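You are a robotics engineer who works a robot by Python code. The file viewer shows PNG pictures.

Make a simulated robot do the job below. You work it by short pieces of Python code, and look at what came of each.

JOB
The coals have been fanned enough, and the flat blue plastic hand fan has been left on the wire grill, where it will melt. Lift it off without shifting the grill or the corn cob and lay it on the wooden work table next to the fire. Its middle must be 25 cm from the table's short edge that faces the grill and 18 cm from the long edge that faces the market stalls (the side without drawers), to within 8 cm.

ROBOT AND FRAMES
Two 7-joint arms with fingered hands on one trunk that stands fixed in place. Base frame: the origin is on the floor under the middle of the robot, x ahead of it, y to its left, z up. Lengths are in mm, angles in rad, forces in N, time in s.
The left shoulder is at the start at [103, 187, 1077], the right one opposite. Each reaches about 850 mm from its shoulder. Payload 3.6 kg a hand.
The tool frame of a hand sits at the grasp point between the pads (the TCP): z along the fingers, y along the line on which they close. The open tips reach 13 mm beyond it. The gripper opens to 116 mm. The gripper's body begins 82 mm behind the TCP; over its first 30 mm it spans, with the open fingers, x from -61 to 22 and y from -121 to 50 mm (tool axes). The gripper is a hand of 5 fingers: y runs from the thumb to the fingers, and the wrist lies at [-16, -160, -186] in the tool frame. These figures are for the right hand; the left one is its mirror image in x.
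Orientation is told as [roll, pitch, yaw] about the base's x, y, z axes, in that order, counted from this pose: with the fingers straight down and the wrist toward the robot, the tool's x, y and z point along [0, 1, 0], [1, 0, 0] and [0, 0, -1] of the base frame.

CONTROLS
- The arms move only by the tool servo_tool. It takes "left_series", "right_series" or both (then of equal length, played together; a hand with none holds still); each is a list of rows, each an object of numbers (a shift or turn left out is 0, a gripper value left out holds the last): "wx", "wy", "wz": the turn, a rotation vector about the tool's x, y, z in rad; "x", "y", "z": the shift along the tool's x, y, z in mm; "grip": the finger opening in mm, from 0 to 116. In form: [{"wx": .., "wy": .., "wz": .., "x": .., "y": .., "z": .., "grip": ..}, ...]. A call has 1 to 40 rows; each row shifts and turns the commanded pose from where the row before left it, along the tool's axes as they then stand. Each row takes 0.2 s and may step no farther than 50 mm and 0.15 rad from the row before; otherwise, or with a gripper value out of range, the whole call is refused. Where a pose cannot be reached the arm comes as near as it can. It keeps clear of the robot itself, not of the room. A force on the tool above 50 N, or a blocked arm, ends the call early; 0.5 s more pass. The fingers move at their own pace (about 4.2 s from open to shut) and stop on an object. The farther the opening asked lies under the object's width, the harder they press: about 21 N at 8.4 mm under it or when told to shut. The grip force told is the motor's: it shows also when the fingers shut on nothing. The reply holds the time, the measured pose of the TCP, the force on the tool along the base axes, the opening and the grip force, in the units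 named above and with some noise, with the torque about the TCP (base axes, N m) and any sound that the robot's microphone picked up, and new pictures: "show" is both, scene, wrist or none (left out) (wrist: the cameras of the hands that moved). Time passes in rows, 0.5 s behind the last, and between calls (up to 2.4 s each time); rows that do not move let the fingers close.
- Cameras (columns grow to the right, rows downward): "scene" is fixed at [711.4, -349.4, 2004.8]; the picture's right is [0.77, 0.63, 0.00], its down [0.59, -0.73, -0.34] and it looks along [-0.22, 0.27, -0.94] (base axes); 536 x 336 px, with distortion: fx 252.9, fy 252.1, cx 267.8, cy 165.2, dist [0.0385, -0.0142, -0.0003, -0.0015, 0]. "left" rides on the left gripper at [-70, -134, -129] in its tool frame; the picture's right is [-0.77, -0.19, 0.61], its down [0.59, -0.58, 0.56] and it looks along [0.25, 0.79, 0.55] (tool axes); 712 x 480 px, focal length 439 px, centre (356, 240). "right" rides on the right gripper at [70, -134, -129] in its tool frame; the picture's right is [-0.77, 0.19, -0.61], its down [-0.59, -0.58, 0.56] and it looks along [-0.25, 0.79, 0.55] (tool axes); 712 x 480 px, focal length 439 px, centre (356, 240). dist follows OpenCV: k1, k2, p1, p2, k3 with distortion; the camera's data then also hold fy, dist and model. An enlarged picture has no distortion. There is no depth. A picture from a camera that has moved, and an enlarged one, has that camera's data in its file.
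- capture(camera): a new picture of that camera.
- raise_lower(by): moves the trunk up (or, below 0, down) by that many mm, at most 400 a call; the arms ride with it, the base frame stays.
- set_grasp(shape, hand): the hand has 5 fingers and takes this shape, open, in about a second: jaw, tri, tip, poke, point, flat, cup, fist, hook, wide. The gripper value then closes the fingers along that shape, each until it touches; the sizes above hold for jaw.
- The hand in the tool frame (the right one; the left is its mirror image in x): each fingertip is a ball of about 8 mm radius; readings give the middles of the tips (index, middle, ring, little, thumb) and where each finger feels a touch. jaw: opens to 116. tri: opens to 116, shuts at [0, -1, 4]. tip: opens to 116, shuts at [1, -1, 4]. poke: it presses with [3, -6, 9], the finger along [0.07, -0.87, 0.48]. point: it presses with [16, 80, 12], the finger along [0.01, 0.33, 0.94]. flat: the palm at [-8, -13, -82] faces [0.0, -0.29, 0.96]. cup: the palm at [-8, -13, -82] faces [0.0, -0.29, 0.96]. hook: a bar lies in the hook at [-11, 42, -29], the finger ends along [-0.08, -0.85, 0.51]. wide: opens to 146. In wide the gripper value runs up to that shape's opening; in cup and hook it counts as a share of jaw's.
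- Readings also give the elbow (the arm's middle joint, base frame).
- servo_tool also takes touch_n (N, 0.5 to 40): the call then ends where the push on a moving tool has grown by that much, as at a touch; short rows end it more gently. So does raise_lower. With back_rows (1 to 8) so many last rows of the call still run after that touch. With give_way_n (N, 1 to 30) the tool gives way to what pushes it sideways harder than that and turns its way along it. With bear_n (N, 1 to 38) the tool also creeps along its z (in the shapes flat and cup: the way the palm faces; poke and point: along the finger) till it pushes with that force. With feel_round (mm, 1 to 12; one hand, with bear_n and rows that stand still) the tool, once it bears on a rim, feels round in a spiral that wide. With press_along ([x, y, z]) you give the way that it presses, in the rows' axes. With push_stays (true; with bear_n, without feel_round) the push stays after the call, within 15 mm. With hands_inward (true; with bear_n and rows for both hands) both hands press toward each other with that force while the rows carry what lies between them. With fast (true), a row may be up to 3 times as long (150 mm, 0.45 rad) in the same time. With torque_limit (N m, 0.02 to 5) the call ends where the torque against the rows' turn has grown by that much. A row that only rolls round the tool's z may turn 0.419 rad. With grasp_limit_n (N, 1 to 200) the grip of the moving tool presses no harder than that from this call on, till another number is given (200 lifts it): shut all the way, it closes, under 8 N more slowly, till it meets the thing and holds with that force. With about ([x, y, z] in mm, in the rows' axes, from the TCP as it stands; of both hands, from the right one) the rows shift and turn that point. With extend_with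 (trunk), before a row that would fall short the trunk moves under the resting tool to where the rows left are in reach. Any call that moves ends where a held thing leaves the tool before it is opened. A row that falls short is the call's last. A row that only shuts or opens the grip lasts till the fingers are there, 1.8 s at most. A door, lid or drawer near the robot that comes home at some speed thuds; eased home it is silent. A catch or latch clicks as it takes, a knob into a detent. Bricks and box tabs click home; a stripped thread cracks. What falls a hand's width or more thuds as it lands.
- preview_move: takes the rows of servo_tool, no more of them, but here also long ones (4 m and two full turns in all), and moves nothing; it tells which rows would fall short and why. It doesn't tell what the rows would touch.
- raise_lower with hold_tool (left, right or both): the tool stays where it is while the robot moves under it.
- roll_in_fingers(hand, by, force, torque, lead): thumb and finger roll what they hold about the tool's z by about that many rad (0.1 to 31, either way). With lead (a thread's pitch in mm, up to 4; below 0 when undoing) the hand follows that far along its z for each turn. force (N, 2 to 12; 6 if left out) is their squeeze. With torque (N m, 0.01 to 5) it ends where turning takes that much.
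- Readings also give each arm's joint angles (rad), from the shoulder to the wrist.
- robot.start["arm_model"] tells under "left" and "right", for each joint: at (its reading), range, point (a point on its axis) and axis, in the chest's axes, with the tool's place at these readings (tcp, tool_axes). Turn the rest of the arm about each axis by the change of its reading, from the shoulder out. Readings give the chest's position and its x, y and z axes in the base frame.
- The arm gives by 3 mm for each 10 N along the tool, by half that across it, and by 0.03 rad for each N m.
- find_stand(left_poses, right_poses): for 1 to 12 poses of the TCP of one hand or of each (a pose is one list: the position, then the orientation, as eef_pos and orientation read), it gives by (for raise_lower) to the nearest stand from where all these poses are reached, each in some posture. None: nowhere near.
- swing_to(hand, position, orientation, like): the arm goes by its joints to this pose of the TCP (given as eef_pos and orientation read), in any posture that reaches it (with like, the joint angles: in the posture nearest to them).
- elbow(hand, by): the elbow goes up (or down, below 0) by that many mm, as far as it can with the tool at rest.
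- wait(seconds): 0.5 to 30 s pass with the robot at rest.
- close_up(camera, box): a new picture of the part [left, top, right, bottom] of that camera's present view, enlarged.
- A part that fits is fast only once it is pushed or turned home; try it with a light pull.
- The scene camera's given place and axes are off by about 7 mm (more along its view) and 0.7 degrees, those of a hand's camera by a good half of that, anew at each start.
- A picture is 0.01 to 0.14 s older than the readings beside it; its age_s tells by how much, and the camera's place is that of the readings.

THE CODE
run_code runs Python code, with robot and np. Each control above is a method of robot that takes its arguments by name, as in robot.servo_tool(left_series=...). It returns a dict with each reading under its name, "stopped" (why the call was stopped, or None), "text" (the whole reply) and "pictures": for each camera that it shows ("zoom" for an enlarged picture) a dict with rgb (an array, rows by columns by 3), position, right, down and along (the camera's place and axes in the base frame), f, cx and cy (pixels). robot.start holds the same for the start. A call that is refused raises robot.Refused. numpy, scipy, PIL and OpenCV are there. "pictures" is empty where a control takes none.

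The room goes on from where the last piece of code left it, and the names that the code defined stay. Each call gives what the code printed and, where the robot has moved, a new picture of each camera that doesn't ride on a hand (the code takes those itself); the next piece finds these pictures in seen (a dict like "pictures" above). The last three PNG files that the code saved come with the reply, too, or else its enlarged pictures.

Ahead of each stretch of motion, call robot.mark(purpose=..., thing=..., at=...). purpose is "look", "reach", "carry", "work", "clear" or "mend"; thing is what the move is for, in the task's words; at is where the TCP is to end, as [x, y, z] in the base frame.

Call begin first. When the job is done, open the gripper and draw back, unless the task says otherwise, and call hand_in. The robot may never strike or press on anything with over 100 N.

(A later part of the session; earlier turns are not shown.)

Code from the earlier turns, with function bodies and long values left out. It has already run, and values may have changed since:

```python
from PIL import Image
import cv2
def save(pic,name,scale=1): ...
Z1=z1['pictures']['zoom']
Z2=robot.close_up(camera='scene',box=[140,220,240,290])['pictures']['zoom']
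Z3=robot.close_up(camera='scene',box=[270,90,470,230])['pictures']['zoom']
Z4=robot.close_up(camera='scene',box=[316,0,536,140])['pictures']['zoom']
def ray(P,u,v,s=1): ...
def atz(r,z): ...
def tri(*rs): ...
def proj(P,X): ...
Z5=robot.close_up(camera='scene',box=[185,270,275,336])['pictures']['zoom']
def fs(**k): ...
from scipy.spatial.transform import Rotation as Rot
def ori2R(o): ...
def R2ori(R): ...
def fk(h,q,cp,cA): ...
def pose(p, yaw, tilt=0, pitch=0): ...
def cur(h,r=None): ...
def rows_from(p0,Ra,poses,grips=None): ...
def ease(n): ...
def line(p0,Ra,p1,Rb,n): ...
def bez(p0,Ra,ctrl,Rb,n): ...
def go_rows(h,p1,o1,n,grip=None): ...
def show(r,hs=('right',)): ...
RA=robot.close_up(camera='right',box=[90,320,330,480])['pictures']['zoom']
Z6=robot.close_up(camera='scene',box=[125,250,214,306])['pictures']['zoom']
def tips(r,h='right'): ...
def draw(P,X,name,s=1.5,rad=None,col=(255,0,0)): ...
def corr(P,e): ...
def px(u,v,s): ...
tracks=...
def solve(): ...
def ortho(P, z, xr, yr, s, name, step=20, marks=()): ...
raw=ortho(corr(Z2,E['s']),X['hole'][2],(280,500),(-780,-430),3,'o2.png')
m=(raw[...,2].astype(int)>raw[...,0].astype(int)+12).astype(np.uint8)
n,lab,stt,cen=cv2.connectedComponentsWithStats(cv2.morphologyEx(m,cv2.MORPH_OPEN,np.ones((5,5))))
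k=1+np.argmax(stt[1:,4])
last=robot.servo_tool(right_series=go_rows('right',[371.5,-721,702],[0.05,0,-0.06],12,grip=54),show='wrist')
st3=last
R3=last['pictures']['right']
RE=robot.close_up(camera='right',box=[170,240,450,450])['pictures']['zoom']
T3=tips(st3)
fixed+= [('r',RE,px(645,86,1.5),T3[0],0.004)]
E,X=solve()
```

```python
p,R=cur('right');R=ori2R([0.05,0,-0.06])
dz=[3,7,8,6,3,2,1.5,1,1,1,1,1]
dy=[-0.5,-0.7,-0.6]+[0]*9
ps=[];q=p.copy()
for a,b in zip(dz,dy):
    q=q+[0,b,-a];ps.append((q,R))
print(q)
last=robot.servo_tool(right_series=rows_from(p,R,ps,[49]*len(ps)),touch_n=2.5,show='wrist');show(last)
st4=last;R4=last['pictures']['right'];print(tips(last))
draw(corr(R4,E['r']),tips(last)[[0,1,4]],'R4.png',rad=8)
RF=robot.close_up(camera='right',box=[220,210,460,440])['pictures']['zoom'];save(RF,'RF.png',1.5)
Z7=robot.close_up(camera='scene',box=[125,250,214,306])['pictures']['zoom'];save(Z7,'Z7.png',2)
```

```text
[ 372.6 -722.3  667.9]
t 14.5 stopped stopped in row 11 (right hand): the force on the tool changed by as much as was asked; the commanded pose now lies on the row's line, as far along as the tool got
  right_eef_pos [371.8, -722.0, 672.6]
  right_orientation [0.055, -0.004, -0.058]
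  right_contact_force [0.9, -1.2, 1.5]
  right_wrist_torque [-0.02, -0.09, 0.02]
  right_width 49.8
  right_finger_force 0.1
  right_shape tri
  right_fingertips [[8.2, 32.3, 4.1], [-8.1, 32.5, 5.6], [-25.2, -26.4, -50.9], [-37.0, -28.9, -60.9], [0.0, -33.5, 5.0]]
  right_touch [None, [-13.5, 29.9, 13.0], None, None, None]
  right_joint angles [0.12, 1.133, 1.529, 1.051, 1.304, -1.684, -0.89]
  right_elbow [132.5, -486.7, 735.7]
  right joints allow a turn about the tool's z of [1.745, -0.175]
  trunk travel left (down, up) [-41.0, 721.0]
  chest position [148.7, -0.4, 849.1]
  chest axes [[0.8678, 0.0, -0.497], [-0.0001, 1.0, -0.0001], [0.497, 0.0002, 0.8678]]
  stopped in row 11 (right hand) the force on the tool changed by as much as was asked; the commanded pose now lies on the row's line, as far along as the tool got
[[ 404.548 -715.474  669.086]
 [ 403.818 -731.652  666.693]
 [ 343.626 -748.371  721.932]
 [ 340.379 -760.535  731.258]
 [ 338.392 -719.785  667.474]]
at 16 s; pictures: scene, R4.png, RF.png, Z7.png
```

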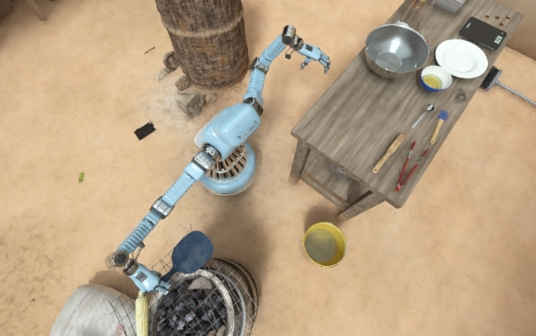

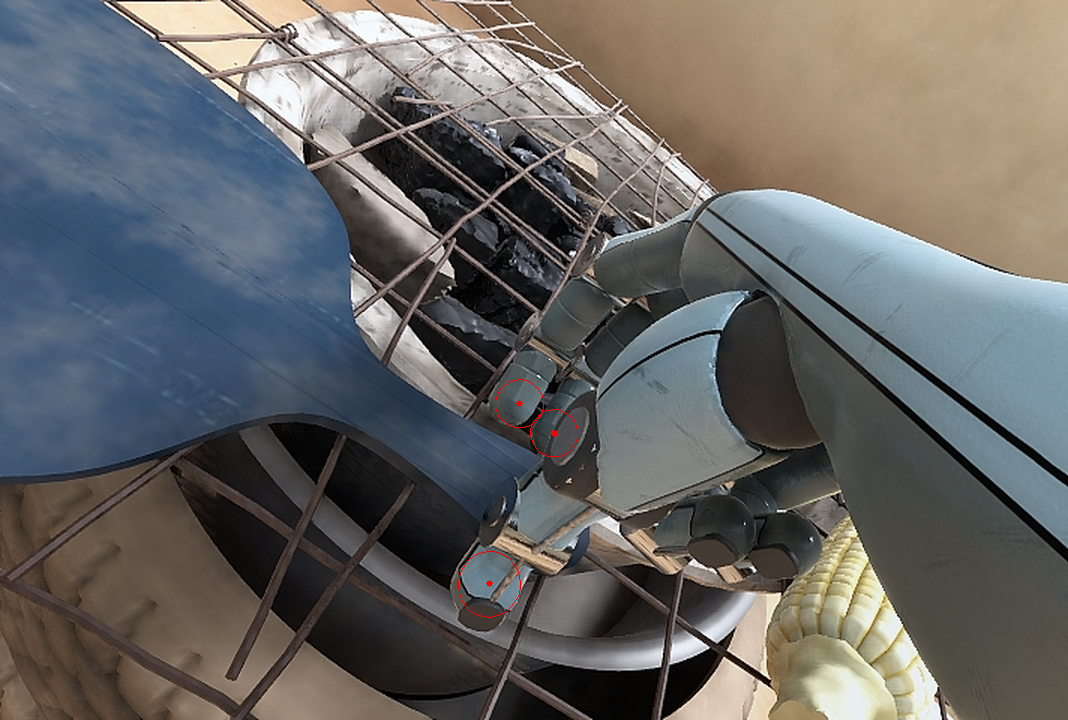

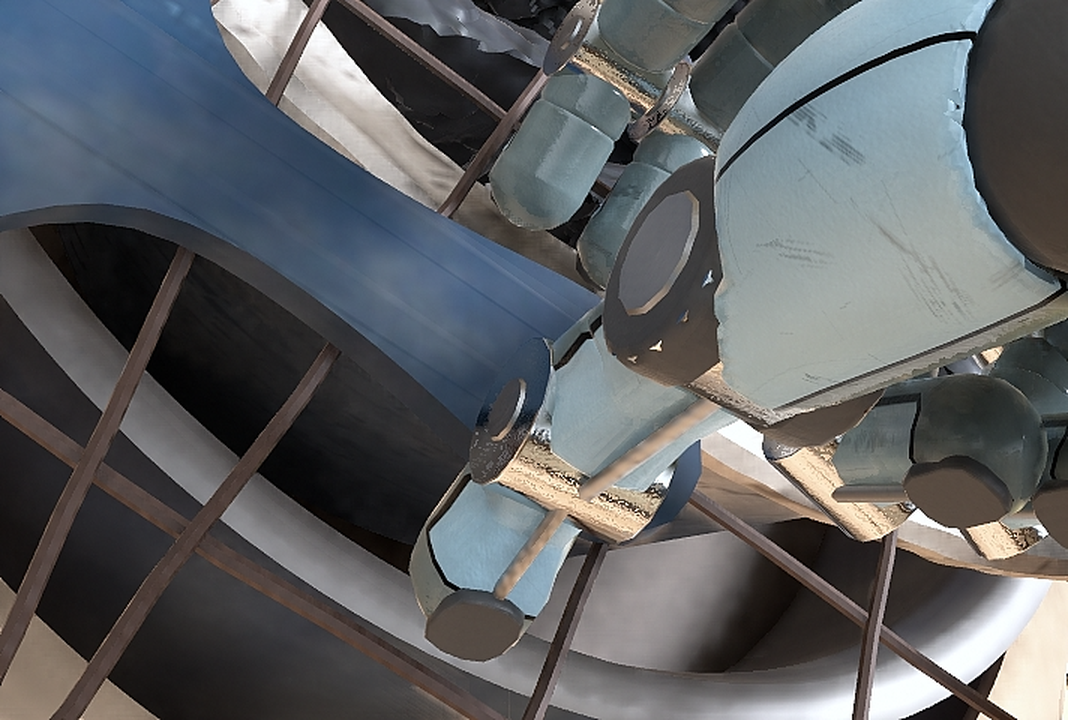

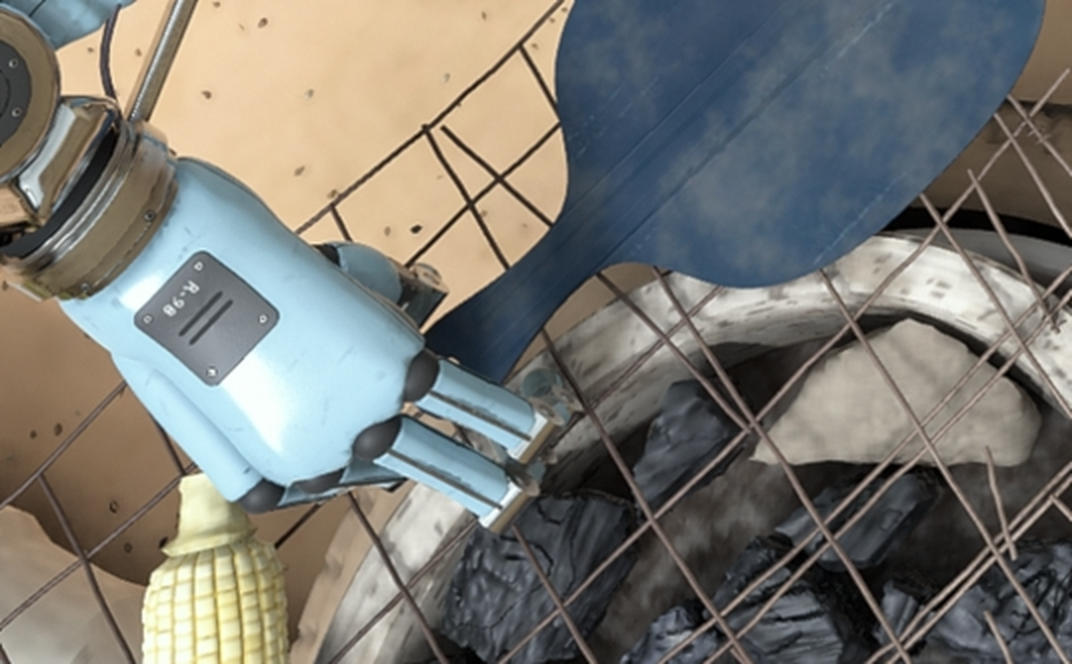

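```python
T4=tips(st4)
fixed+= [('r',RF,px(541,178,1.5),T4[0],0.004),('s',Z7,px(540,389,2),T4[0],0.002)]
tracks['x1'].append(('r',RF,px(510,118,1.5)))
tracks['x2'].append(('r',R4,px(413,307,1.5)))
tracks['w4'].append(('r',R4,px(394,98,1.5)))
tracks['x4'].append(('r',RF,px(89,465,1.5)))
tracks['x5'].append(('r',RF,px(194,534,1.5)))
tracks['x6']=[('s',Z6,px(444,127,2)),('r',R4,px(232,677,1.5))]
E,X=solve()
def edge(P,uv,s,z): return np.array([atz(ray(P,*u,s),z) for u in uv])
for z in (664,666,668,670):
    o=[]
    for P,s,uv in [(corr(RF,E['r']),1.5,[(340,155),(440,212),(520,256),(590,291)]),(corr(RE,E['r']),1.5,[(330,195),(430,253),(510,293),(580,323)]),(corr(RA,E['r']),1.5,[(480,377),(590,421),(700,453),(780,477)]),(corr(Z6,E['s']),2,[(580,287),(543,325),(520,357),(495,392)])]:
        e=edge(P,uv,s,z);o.append(np.interp([705,715],-e[:,1],e[:,0]).round(1))
    print(z,o)
print(edge(corr(RF,E['r']),[(95,204)],1.5,667),[edge(corr(RF,E['r']),[(87,222)],1.5,z) for z in (663,662,661)])
```

```text
cost 25.154723301773497 {'s': array([-1.371, -0.732, -2.417,  0.012,  0.   ,  0.003]), 'r': array([ 4.187,  3.406,  1.25 ,  0.002, -0.001,  0.002]), 'l': array([-0.358,  1.533, -0.267, -0.002, -0.001,  0.003])}
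gc [ 850.1 -546.9  663.5] [2.  1.6 2.1]
w1 [ 606.7 -490.4  662.7] [1.7 1.2 1.7]
w2 [ 544.9 -499.1  662.2] [1.6 1.1 1.7]
w3 [ 654.6 -495.4  661.9] [1.6 1.2 1.6]
w4 [ 561.2 -617.4  661.5] [1.5 0.9 1.3]
hole [ 371.  -733.7  668.4] [1.3 1.  2.4]
x1 [ 423.9 -709.6  660.4] [1.4 0.7 1.3]
x2 [ 430.2 -671.7  659.4] [1.4 0.7 1.3]
tc [1030.   208.7  874.2] [3.7 3.5 5. ]
spoon [873.5 585.5 877.4] [4.1 4.1 4.4]
x3 [ 473.2 -721.2  662. ] [1.5 0.9 1.8]
x4 [ 330.5 -672.9  658.9] [1.3 0.7 1.9]
x5 [ 328.3 -687.   659.5] [1.3 0.7 2. ]
x6 [ 298.2 -674.   657.6] [1.3 0.7 2.5]
664 [array([391. , 391.6]), array([389.5, 390.1]), array([390.7, 391.6]), array([388.8, 389.9])]
666 [array([388.9, 389.5]), array([387.8, 388.4]), array([389.7, 390.7]), array([389.4, 390.5])]
668 [array([386.9, 387.4]), array([386.1, 386.8]), array([388.8, 389.7]), array([389.9, 391. ])]
670 [array([384.8, 385.4]), array([384.5, 385.2]), array([387.8, 388.7]), array([390.4, 391.5])]
[[ 357.334 -657.713  667.   ]] [array([[ 357.599, -658.112,  663.   ]]), array([[ 358.42 , -658.129,  662.   ]]), array([[ 359.242, -658.146,  661.   ]])]
at 16 s; pictures: none, as the robot has not moved
```

```python
for yaw in (0.15,0.3,0.45): print(yaw,[((x,y),fs(right_poses=[pose([x,y,886],yaw,-0.01)])) for x,y in [(590,300),(610,300),(630,300),(590,285),(610,285),(630,285)]])
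p,R=cur('right')
ps=line(p,R,p+[-1.5,0,-1.5],ori2R([-0.005,0.0,-0.058]),4)
rows=rows_from(p,R,ps,[44,40,36,32])+[{'grip':0},{},{}]
last=robot.servo_tool(right_series=rows,show='wrist');show(last)
st5=last;R5=last['pictures']['right'];print(tips(last))
draw(corr(R5,E['r']),tips(last)[[0,1,4]],'R5.png',rad=8)
RG=robot.close_up(camera='right',box=[220,210,460,440])['pictures']['zoom'];save(RG,'RG.png',1.5)
Z8=robot.close_up(camera='scene',box=[125,250,214,306])['pictures']['zoom'];save(Z8,'Z8.png',2)
```

```text
0.15 [((590, 300), 'by: 200.0'), ((610, 300), 'by: None'), ((630, 300), 'by: None'), ((590, 285), 'by: 100.0'), ((610, 285), 'by: 100.0'), ((630, 285), 'by: None')]
0.3 [((590, 300), 'by: 100.0'), ((610, 300), 'by: 100.0'), ((630, 300), 'by: None'), ((590, 285), 'by: 100.0'), ((610, 285), 'by: 100.0'), ((630, 285), 'by: 100.0')]
0.45 [((590, 300), 'by: 100.0'), ((610, 300), 'by: 100.0'), ((630, 300), 'by: 100.0'), ((590, 285), 'by: 100.0'), ((610, 285), 'by: 100.0'), ((630, 285), 'by: 100.0')]
t 21.9 stopped None
  right_eef_pos [369.8, -723.4, 671.7]
  right_orientation [-0.01, -0.001, -0.055]
  right_contact_force [-2.7, -1.9, 4.8]
  right_mean force [-1.6, -2.16, 4.67]
  right_wrist_torque [0.01, -0.04, -0.05]
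  right_width 29.4
  right_finger_force 21.3
  right_shape tri
  right_fingertips [[8.4, 24.9, 4.2], [-10.3, 25.1, 5.2], [-25.6, -27.5, -62.7], [-38.2, -26.8, -71.6], [-1.4, -22.1, 3.9]]
  right_touch [[9.6, 22.8, 6.0], [-9.7, 21.0, 4.8], None, None, [-1.2, -16.7, 4.8]]
  right_joint angles [0.112, 1.098, 1.527, 1.131, 1.286, -1.663, -0.897]
  right_elbow [129.8, -484.3, 724.9]
  right joints allow a turn about the tool's z of [2.793, -0.349]
  trunk travel left (down, up) [-41.0, 721.0]
  chest position [148.4, -0.4, 849.1]
  chest axes [[0.868, -0.0006, -0.4966], [0.0005, 1.0, -0.0003], [0.4966, 0.0, 0.868]]
[[ 395.126 -716.424  667.441]
 [ 394.298 -735.116  666.628]
 [ 340.906 -746.819  734.625]
 [ 340.908 -759.348  743.652]
 [ 347.658 -723.622  667.792]]
at 23 s; pictures: scene, R5.png, RG.png, Z8.png
```

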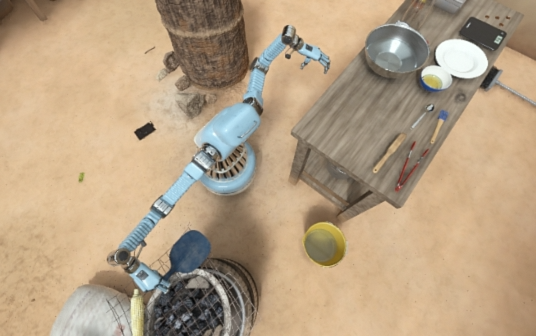

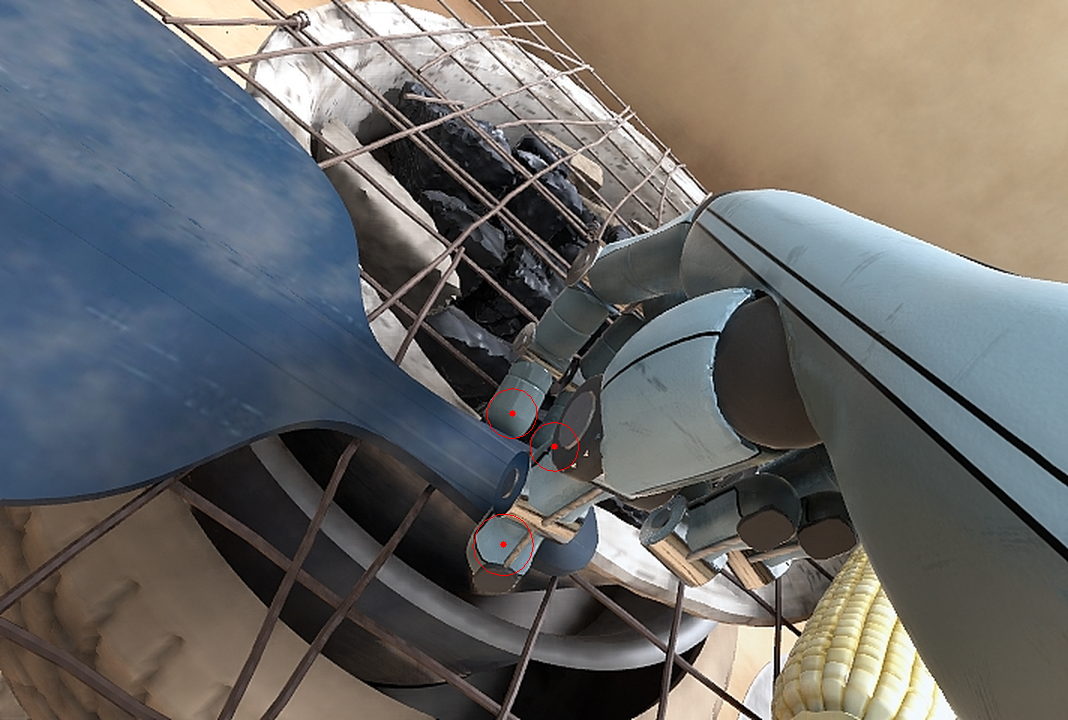

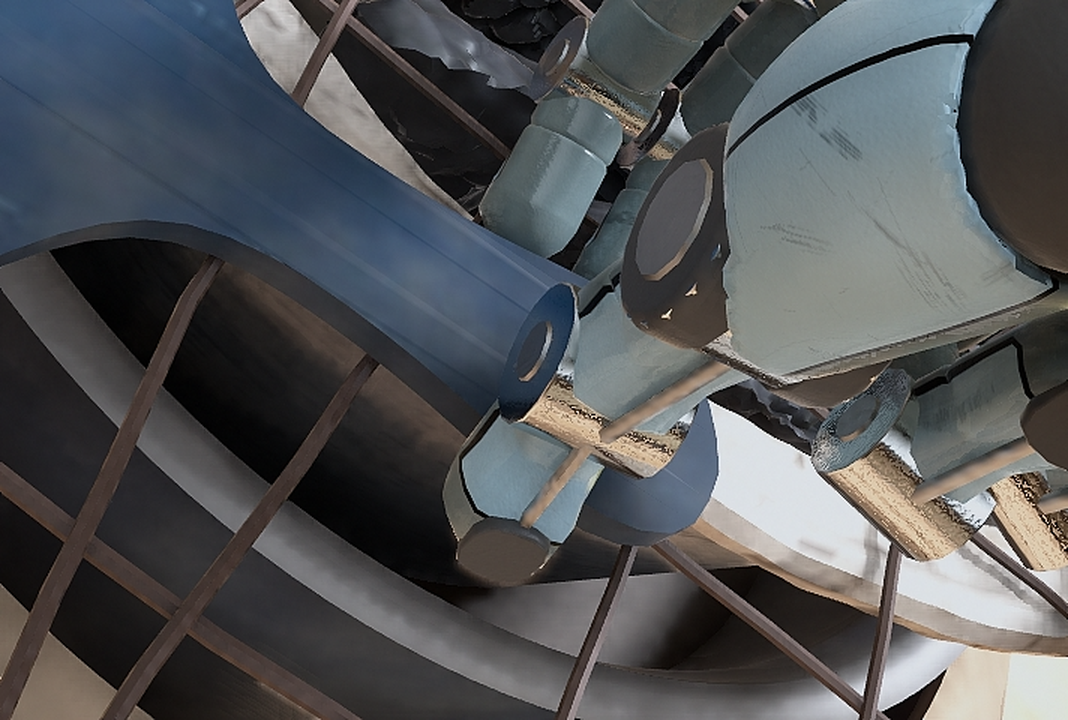

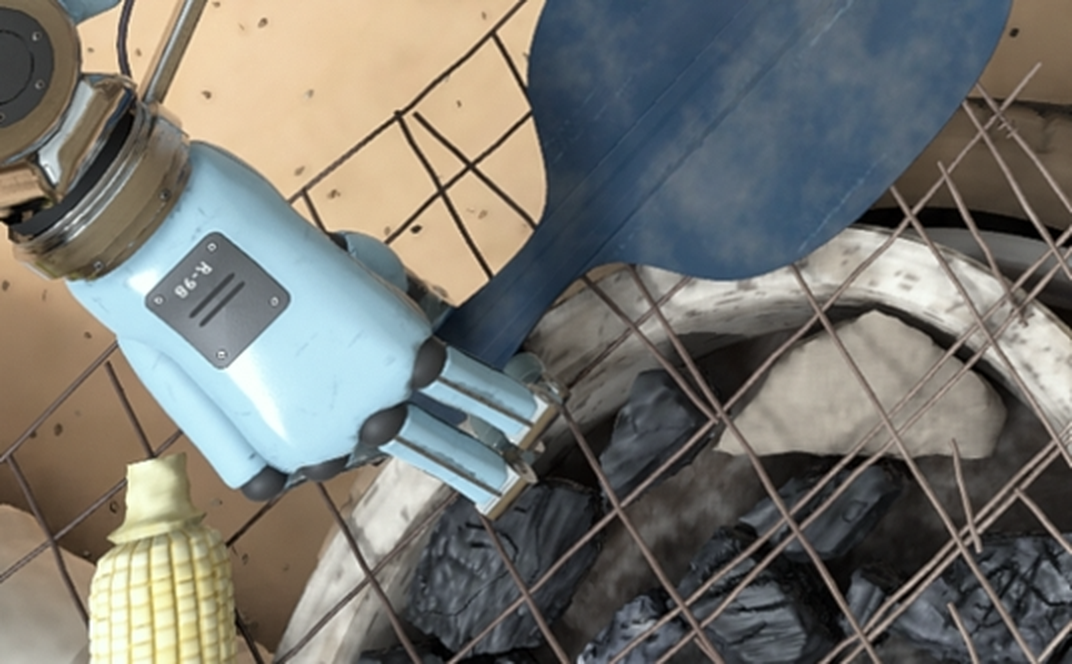

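```python
Z9=robot.close_up(camera='scene',box=[110,216,290,336])['pictures']['zoom']
save(Z1,'a.png',2);save(Z9,'b.png',2)
g1=cv2.cvtColor(Z1['rgb'],cv2.COLOR_RGB2GRAY);g2=cv2.cvtColor(Z9['rgb'],cv2.COLOR_RGB2GRAY)
Image.fromarray(np.dstack([g1,g2,g2])).resize((1072,664),Image.LANCZOS).save('c.png')
cs=lambda P:corr(P,E['s']);cr=lambda P:corr(P,E['r'])
for n,a,P,b in [('x4',(471,163),RG,(83,534)),('x5',(442,188),RG,(187,615)),('w4',(955,440),R5,(408,95)),('x2',(637,325),R5,(421,315))]:
    x,e=tri(ray(cs(Z8),*a,2),ray(cr(P),*b,1.5));print(n,x,x-X[n],e)
```

```text
x4 [ 317.988 -677.268  658.988] [-12.488  -4.326   0.074] [0.8, 0.8]
x5 [ 315.66  -691.494  658.735] [-12.69   -4.46   -0.752] [0.7, 0.7]
w4 [ 548.574 -624.192  662.066] [-12.604  -6.82    0.579] [0.3, 0.3]
x2 [ 417.463 -676.19   661.302] [-12.761  -4.472   1.943] [0.7, 0.7]
at 25 s; pictures: a.png, b.png, c.png
```

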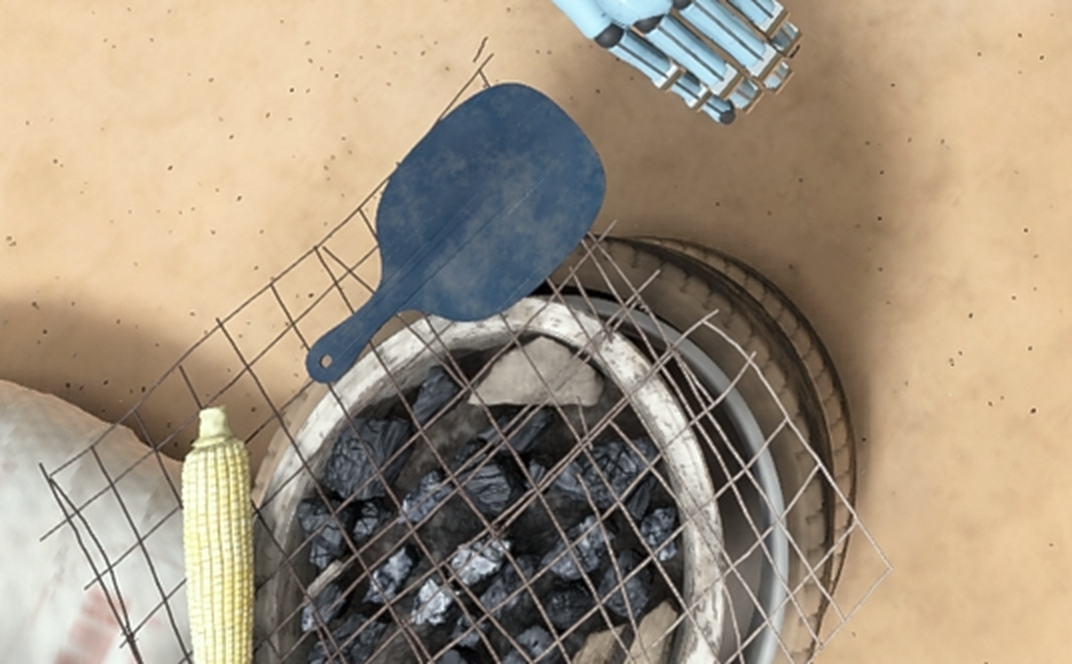

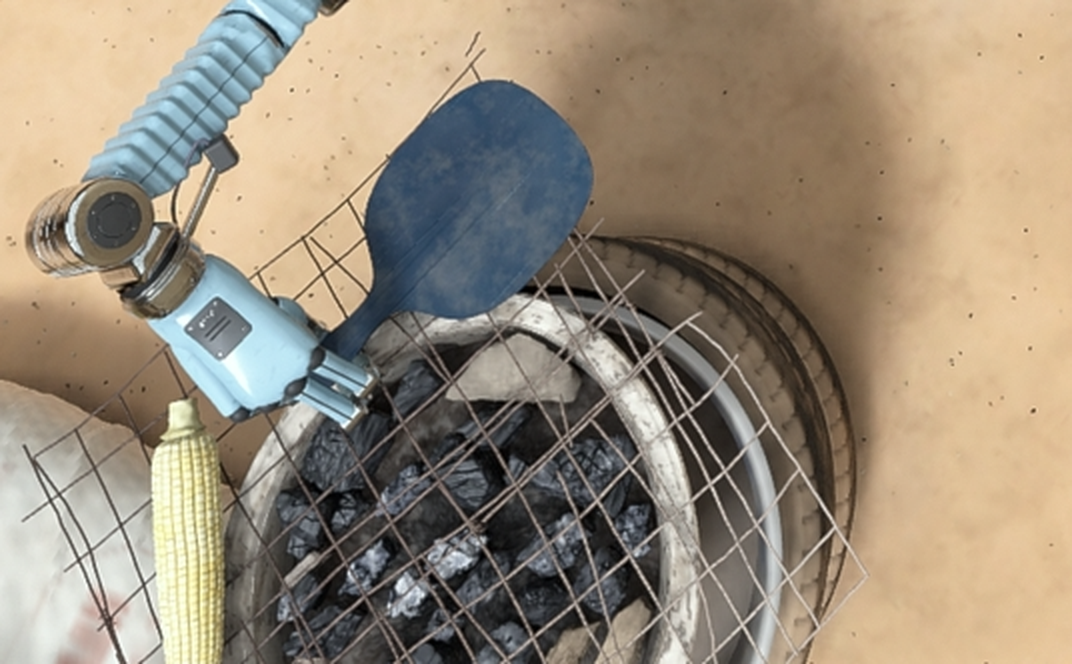

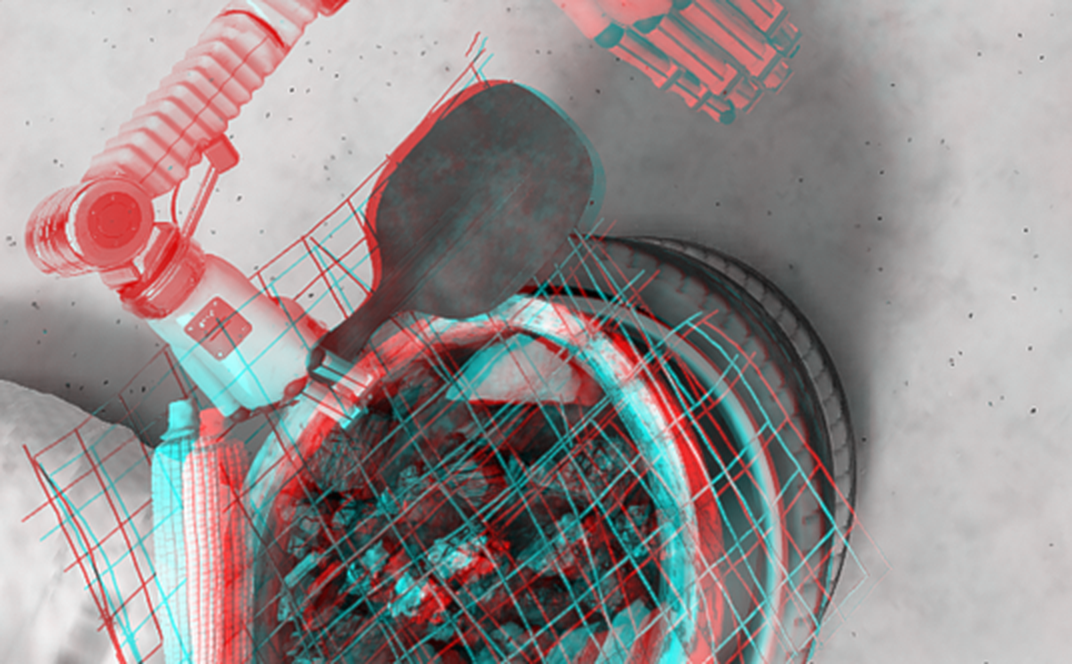

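```python
Z10=robot.close_up(camera='scene',box=[185,270,275,336])['pictures']['zoom']
Z11=robot.close_up(camera='scene',box=[125,250,214,306])['pictures']['zoom']
Z12=robot.close_up(camera='scene',box=[140,220,240,290])['pictures']['zoom']
def gray(P): return cv2.cvtColor(P['rgb'],cv2.COLOR_RGB2GRAY)
def match(A,B,u,v,w=10,m=30):
    a=cv2.resize(gray(A),None,fx=2,fy=2,interpolation=cv2.INTER_CUBIC);b=cv2.resize(gray(B),None,fx=2,fy=2,interpolation=cv2.INTER_CUBIC)
    w*=2;m*=2
    b=cv2.copyMakeBorder(b,m+w,m+w,m+w,m+w,cv2.BORDER_REPLICATE)
    t=a[v-w:v+w,u-w:u+w];s=b[v:v+2*(m+w),u:u+2*(m+w)]
    r=cv2.matchTemplate(s,t,cv2.TM_CCOEFF_NORMED);_,mx,_,l=cv2.minMaxLoc(r)
    return l[0]-m,l[1]-m,round(mx,2)
def mv(A,B,u,v,z,**k):
    du,dv,q=match(A,B,u,v,**k);return (du,dv,q),atz(ray(cs(A),u,v,2),z).round(),(atz(ray(cs(B),u+du,v+dv,2),z)-atz(ray(cs(A),u,v,2),z)).round(1)
print('since',[match(Z8,Z11,*u) for u in [(416,114),(155,470),(730,445),(870,320)]])
print('corn',mv(Z7,Z11,200,500,690));print('stone',mv(Z7,Z11,905,330,640));print('rim',mv(Z7,Z11,930,265,655))
print('coal',mv(Z5,Z10,120,470,620));print('stone2',mv(Z5,Z10,475,565,640));print('gc',mv(Z5,Z10,880,489,662))
print('tire',mv(Z5,Z10,748,405,380),mv(Z5,Z10,700,170,380),mv(Z2,Z12,880,425,380));print('tire low',mv(Z5,Z10,805,260,120))
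save(Z10,'a.png',2)
Image.fromarray(np.dstack([gray(Z5),gray(Z10),gray(Z10)])).resize((1072,664),Image.LANCZOS).save('b.png')
R6=robot.capture(camera='right')['pictures']['right'];save(R6,'c.png',1.5)
```

```text
since [(2, -13, 0.99), (-18, -8, 0.97), (-21, 0, 0.83), (-20, -1, 0.92)]
corn ((-55, -17, 0.49), array([ 336., -821.,  690.]), array([-21.5,  -9.7,   0. ]))
stone ((-56, -9, 0.92), array([ 501., -612.,  640.]), array([-20.5, -12.2,   0. ]))
rim ((-35, -7, 0.92), array([ 494., -584.,  655.]), array([-13.1,  -7.2,   0. ]))
coal ((-48, -11, 0.87), array([ 571., -774.,  620.]), array([-20.7, -11. ,   0. ]))
stone2 ((-55, -4, 0.99), array([ 726., -692.,  640.]), array([-20.6, -14.7,   0. ]))
gc ((-47, 19, 0.78), array([ 848., -549.,  662.]), array([-11.8, -19.2,   0. ]))
tire ((-9, 1, 0.99), array([ 795., -606.,  380.]), array([-3.6, -3.5,  0. ])) ((-8, 2, 0.89), array([ 697., -533.,  380.]), array([-2.9, -3.7,  0. ])) ((-8, 1, 1.0), array([ 529., -517.,  380.]), array([-3.5, -3.6,  0. ]))
tire low ((0, 0, 1.0), array([ 783., -559.,  120.]), array([0., 0., 0.]))
at 27 s; pictures: a.png, b.png, c.png
```

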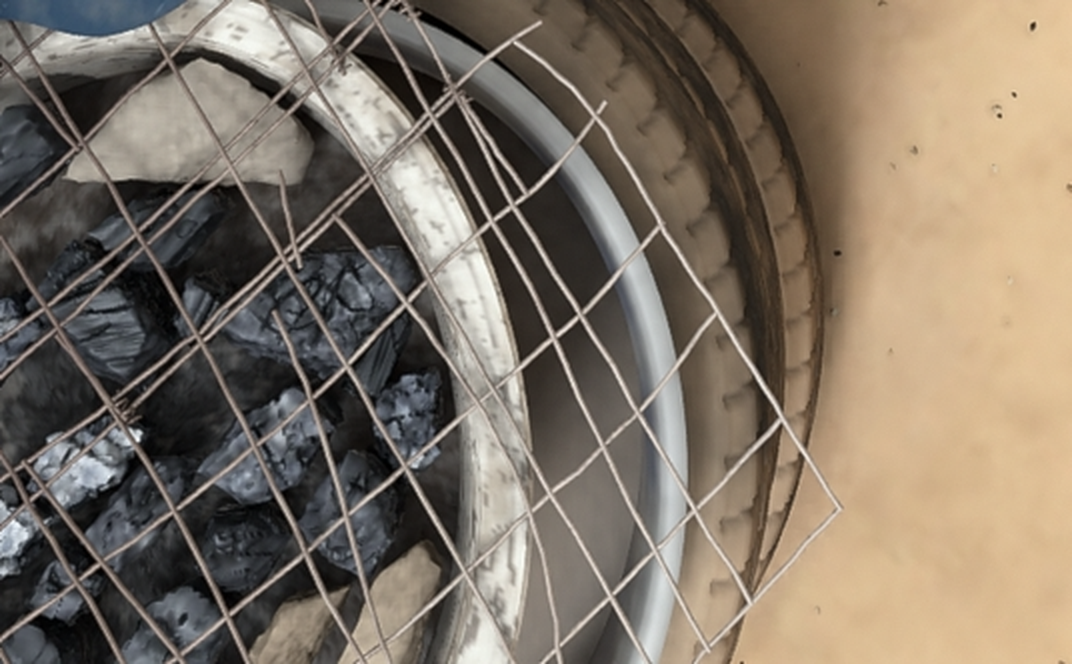

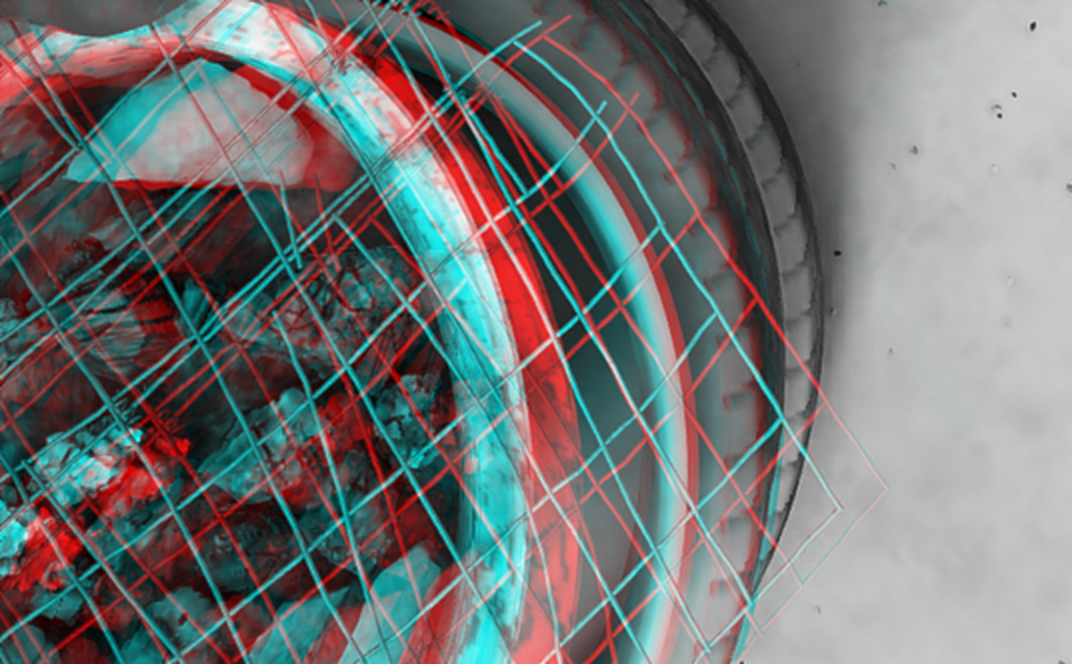

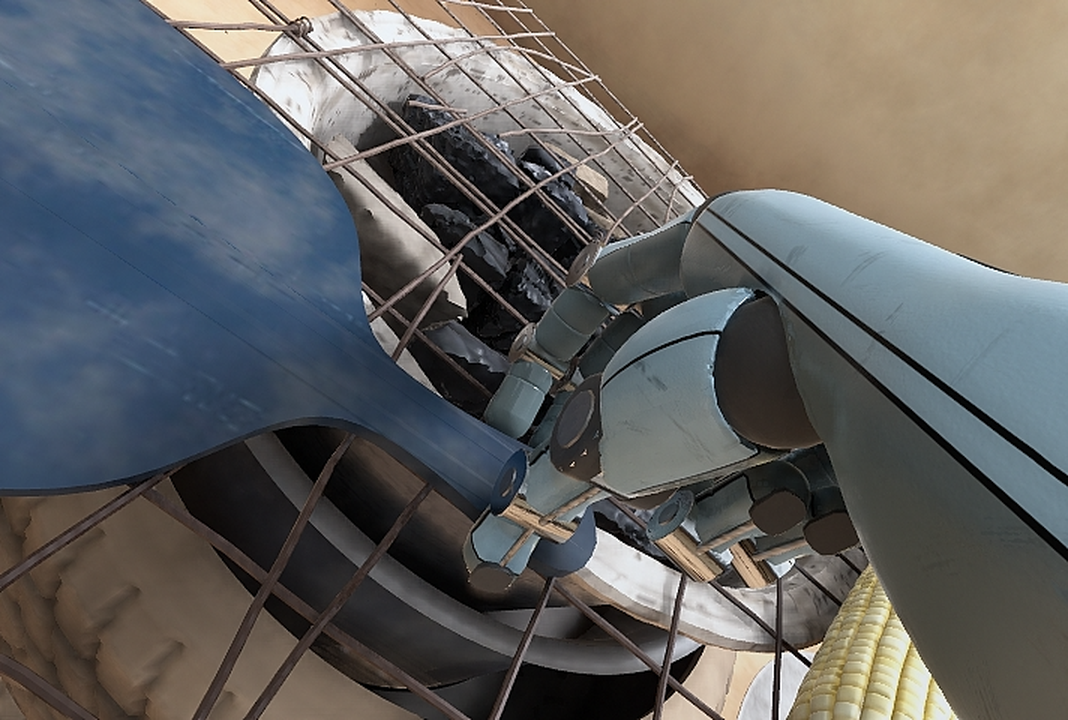

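```python
robot.mark(purpose='carry',thing='blue hand fan',at=[370,-723,712])
p,R=cur('right')
ps=[(p+[0,0,z],ori2R([t,0,-0.055])) for z,t in [(5,-0.005),(13,0.005),(23,0.02),(33,0.035),(39,0.045),(41,0.05)]]
last=robot.servo_tool(right_series=rows_from(p,R,ps),show='wrist');show(last)
st6=last;R7=last['pictures']['right'];save(R7,'a.png',1.5)
Z13=robot.close_up(camera='scene',box=[185,270,275,336])['pictures']['zoom']
Z14=robot.close_up(camera='scene',box=[110,216,290,336])['pictures']['zoom']
def state(Z):
    print('coal',mv(Z5,Z,120,470,620,m=50));print('stone2',mv(Z5,Z,475,565,640,m=50));print('gc',mv(Z5,Z,880,489,662,m=50));print('tire',mv(Z5,Z,748,405,380))
state(Z13)
save(Z14,'b.png',2)
Image.fromarray(np.dstack([gray(Z1),gray(Z14),gray(Z14)])).resize((1072,664),Image.LANCZOS).save('c.png')
```

```text
t 28.6 stopped stopped in row 6 (right hand): the held thing left the tool; the commanded pose is now the measured one
  right_eef_pos [371.9, -722.6, 713.5]
  right_orientation [0.051, 0.002, -0.057]
  right_contact_force [0.3, -1.1, 0.2]
  right_wrist_torque [-0.02, -0.04, 0.02]
  right_width 10.5
  right_finger_force 0.0
  right_shape tri
  right_fingertips [[9.8, 12.5, 3.9], [-10.0, 13.7, 4.1], [-25.8, -26.7, -54.6], [-36.6, -30.0, -62.3], [0.0, -13.0, 3.3]]
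  right_joint angles [0.086, 1.208, 1.573, 1.033, 1.316, -1.726, -0.845]
  right_elbow [138.3, -495.7, 757.6]
  right joints allow a turn about the tool's z of [2.443, -0.175]
  trunk travel left (down, up) [-41.0, 721.0]
  chest position [148.8, -0.6, 849.0]
  chest axes [[0.8677, 0.0001, -0.4971], [-0.0001, 1.0, 0.0001], [0.4971, -0.0001, 0.8677]]
  stopped in row 6 (right hand) the held thing left the tool; the commanded pose is now the measured one
coal ((-48, -11, 0.86), array([ 571., -774.,  620.]), array([-20.7, -11. ,   0. ]))
stone2 ((-55, -4, 0.99), array([ 726., -692.,  640.]), array([-20.6, -14.7,   0. ]))
gc ((-47, 19, 0.79), array([ 848., -549.,  662.]), array([-11.8, -19.2,   0. ]))
tire ((-9, 1, 0.99), array([ 795., -606.,  380.]), array([-3.6, -3.5,  0. ]))
at 29 s; pictures: scene, a.png, b.png, c.png
```

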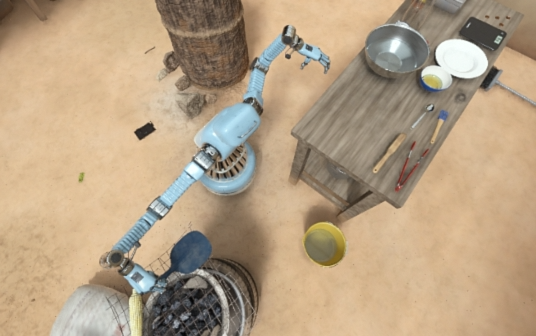

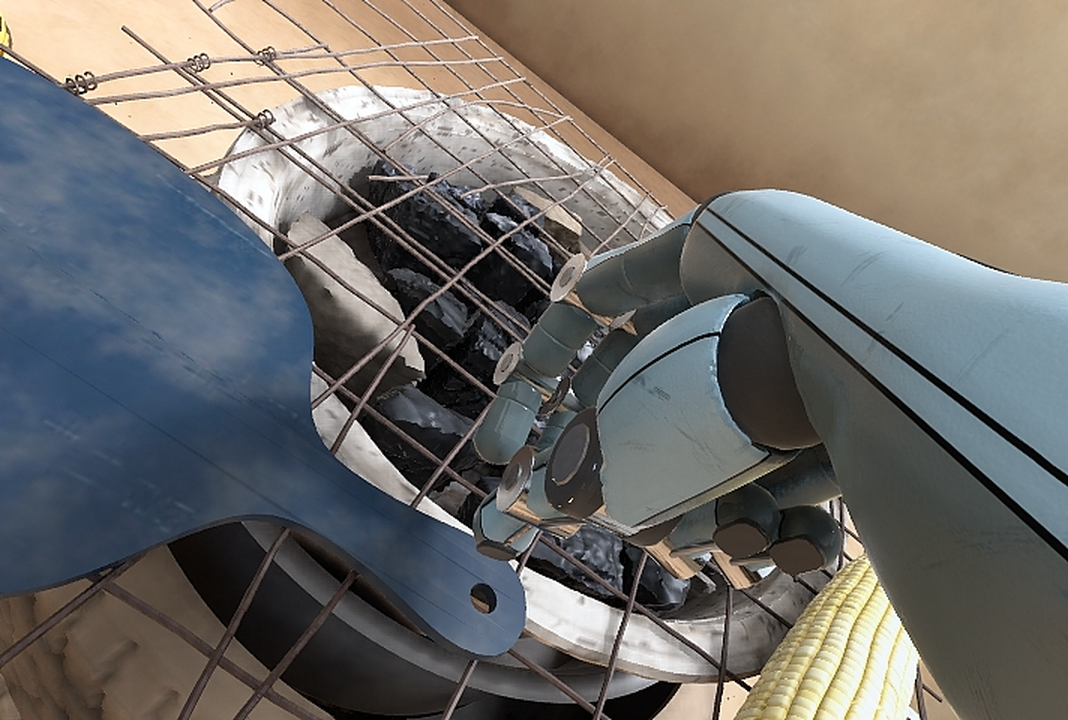

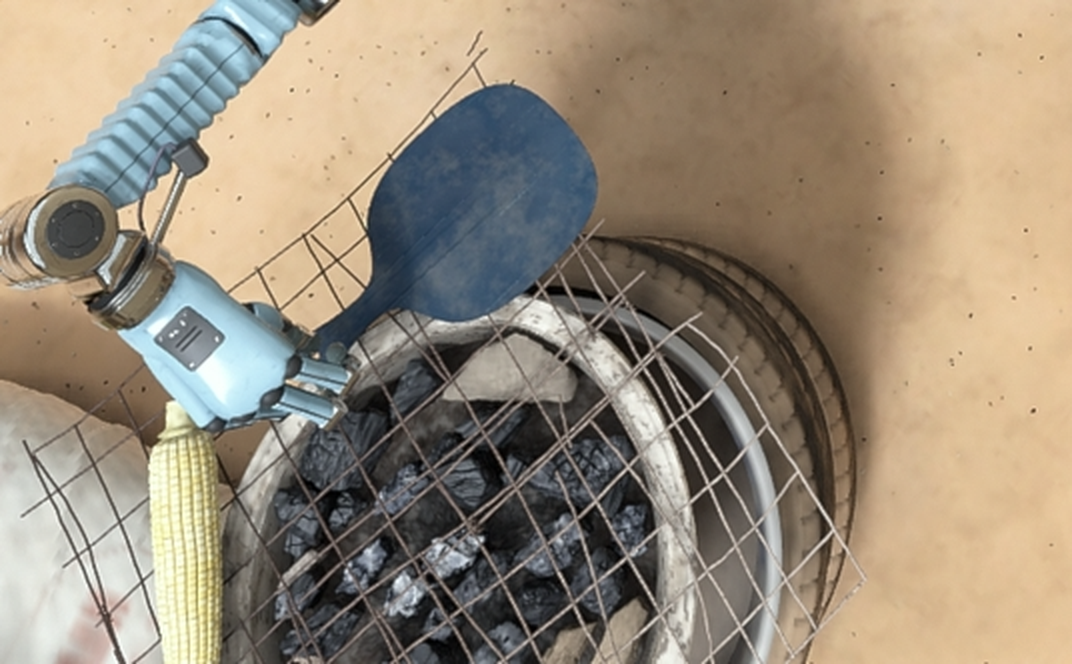

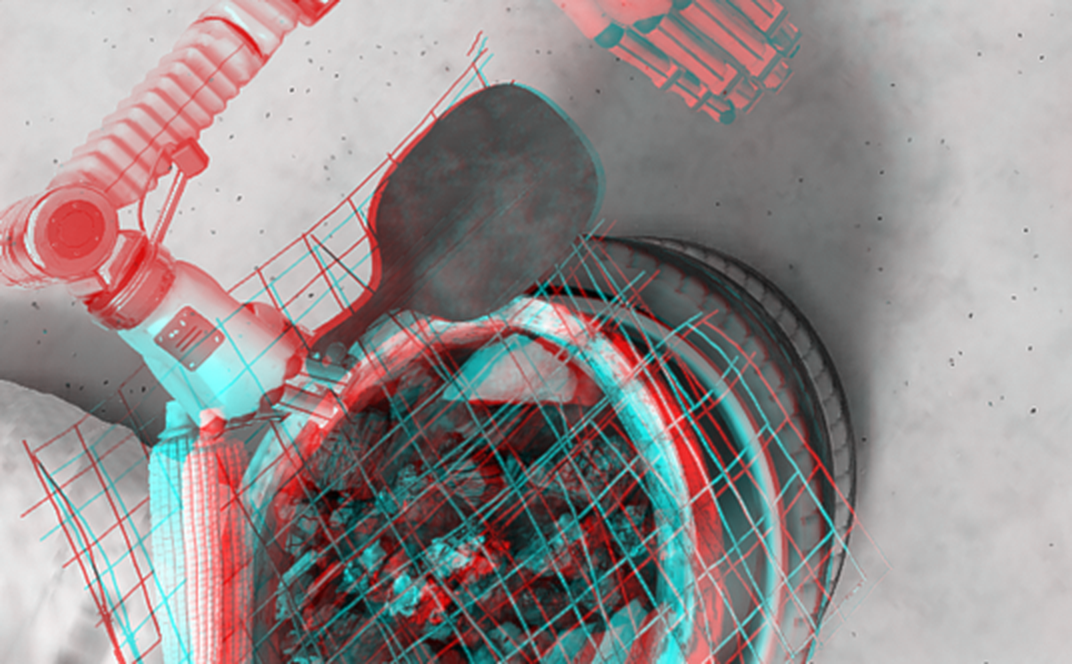

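```python
last=robot.wait(seconds=2);print(last['clock'],last['right_mean force'],last['right_fingertips'])
Z15=robot.close_up(camera='scene',box=[185,270,275,336])['pictures']['zoom'];state(Z15)
print('first touch',[match(Z6,Z7,*u) for u in [(444,127),(765,450),(905,330)]])
Z16=robot.close_up(camera='scene',box=[150,215,239,271])['pictures']['zoom'];save(Z16,'a.png',2)
ortho(cs(Z16),666,(260,520),(-700,-420),4,'b.png');
def side(az,down=0.0,roll=0.0):
    z=np.array([np.cos(az)*np.cos(down),np.sin(az)*np.cos(down),-np.sin(down)])
    y=np.array([-np.cos(az)*np.sin(down),-np.sin(az)*np.sin(down),-np.cos(down)])
    return np.array([np.cross(y,z),y,z]).T@Rot.from_rotvec([0,0,roll]).as_matrix()
def P6(p,R): return [float(v) for v in (*p,*R2ori(R))]
import warnings;warnings.filterwarnings('ignore')
for az in (-130,-110,-100,-90,-75,-60,-45,-30):
    P=P6([407,-475,665],side(np.radians(az),0.02))
    print(az,'R',fs(right_poses=[P]),'L',fs(left_poses=[P]))
for az,p in [(0,(395,456)),(20,(395,400)),(30,(395,360)),(45,(395,330)),(45,(395,280)),(60,(395,260)),(70,(500,192)),(90,(590,192))]:
    P=P6([*p,878],side(np.radians(az),0.02))
    print(az,p,'R',fs(right_poses=[P]),'L',fs(left_poses=[P]))
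```

```text
30.8 [-0.05, -0.13, 0.2] [[9.4, 4.9, 4.3], [-9.5, 5.8, 4.2], [-26.4, -26.9, -59.2], [-37.2, -28.1, -68.1], [0.3, -7.3, 1.9]]
coal ((-48, -11, 0.86), array([ 571., -774.,  620.]), array([-20.7, -11. ,   0. ]))
stone2 ((-55, -4, 0.99), array([ 726., -692.,  640.]), array([-20.6, -14.7,   0. ]))
gc ((-47, 19, 0.79), array([ 848., -549.,  662.]), array([-11.8, -19.2,   0. ]))
tire ((-9, 1, 0.99), array([ 795., -606.,  380.]), array([-3.6, -3.5,  0. ]))
first touch [(1, 1, 0.98), (0, 1, 0.99), (0, 1, 0.99)]
-130 R by: 0.0 L by: None
-110 R by: 0.0 L by: None
-100 R by: 0.0 L by: None
-90 R by: 0.0 L by: None
-75 R by: 0.0 L by: None
-60 R by: 100.0 L by: None
-45 R by: 100.0 L by: None
-30 R by: 100.0 L by: None
0 (395, 456) R by: None L by: 0.0
20 (395, 400) R by: None L by: 0.0
30 (395, 360) R by: None L by: 300.0
45 (395, 330) R by: 100.0 L by: 300.0
45 (395, 280) R by: 100.0 L by: 300.0
60 (395, 260) R by: 100.0 L by: 100.0
70 (500, 192) R by: 0.0 L by: 0.0
90 (590, 192) R by: 0.0 L by: 0.0
at 31 s; pictures: scene, a.png, b.png
```

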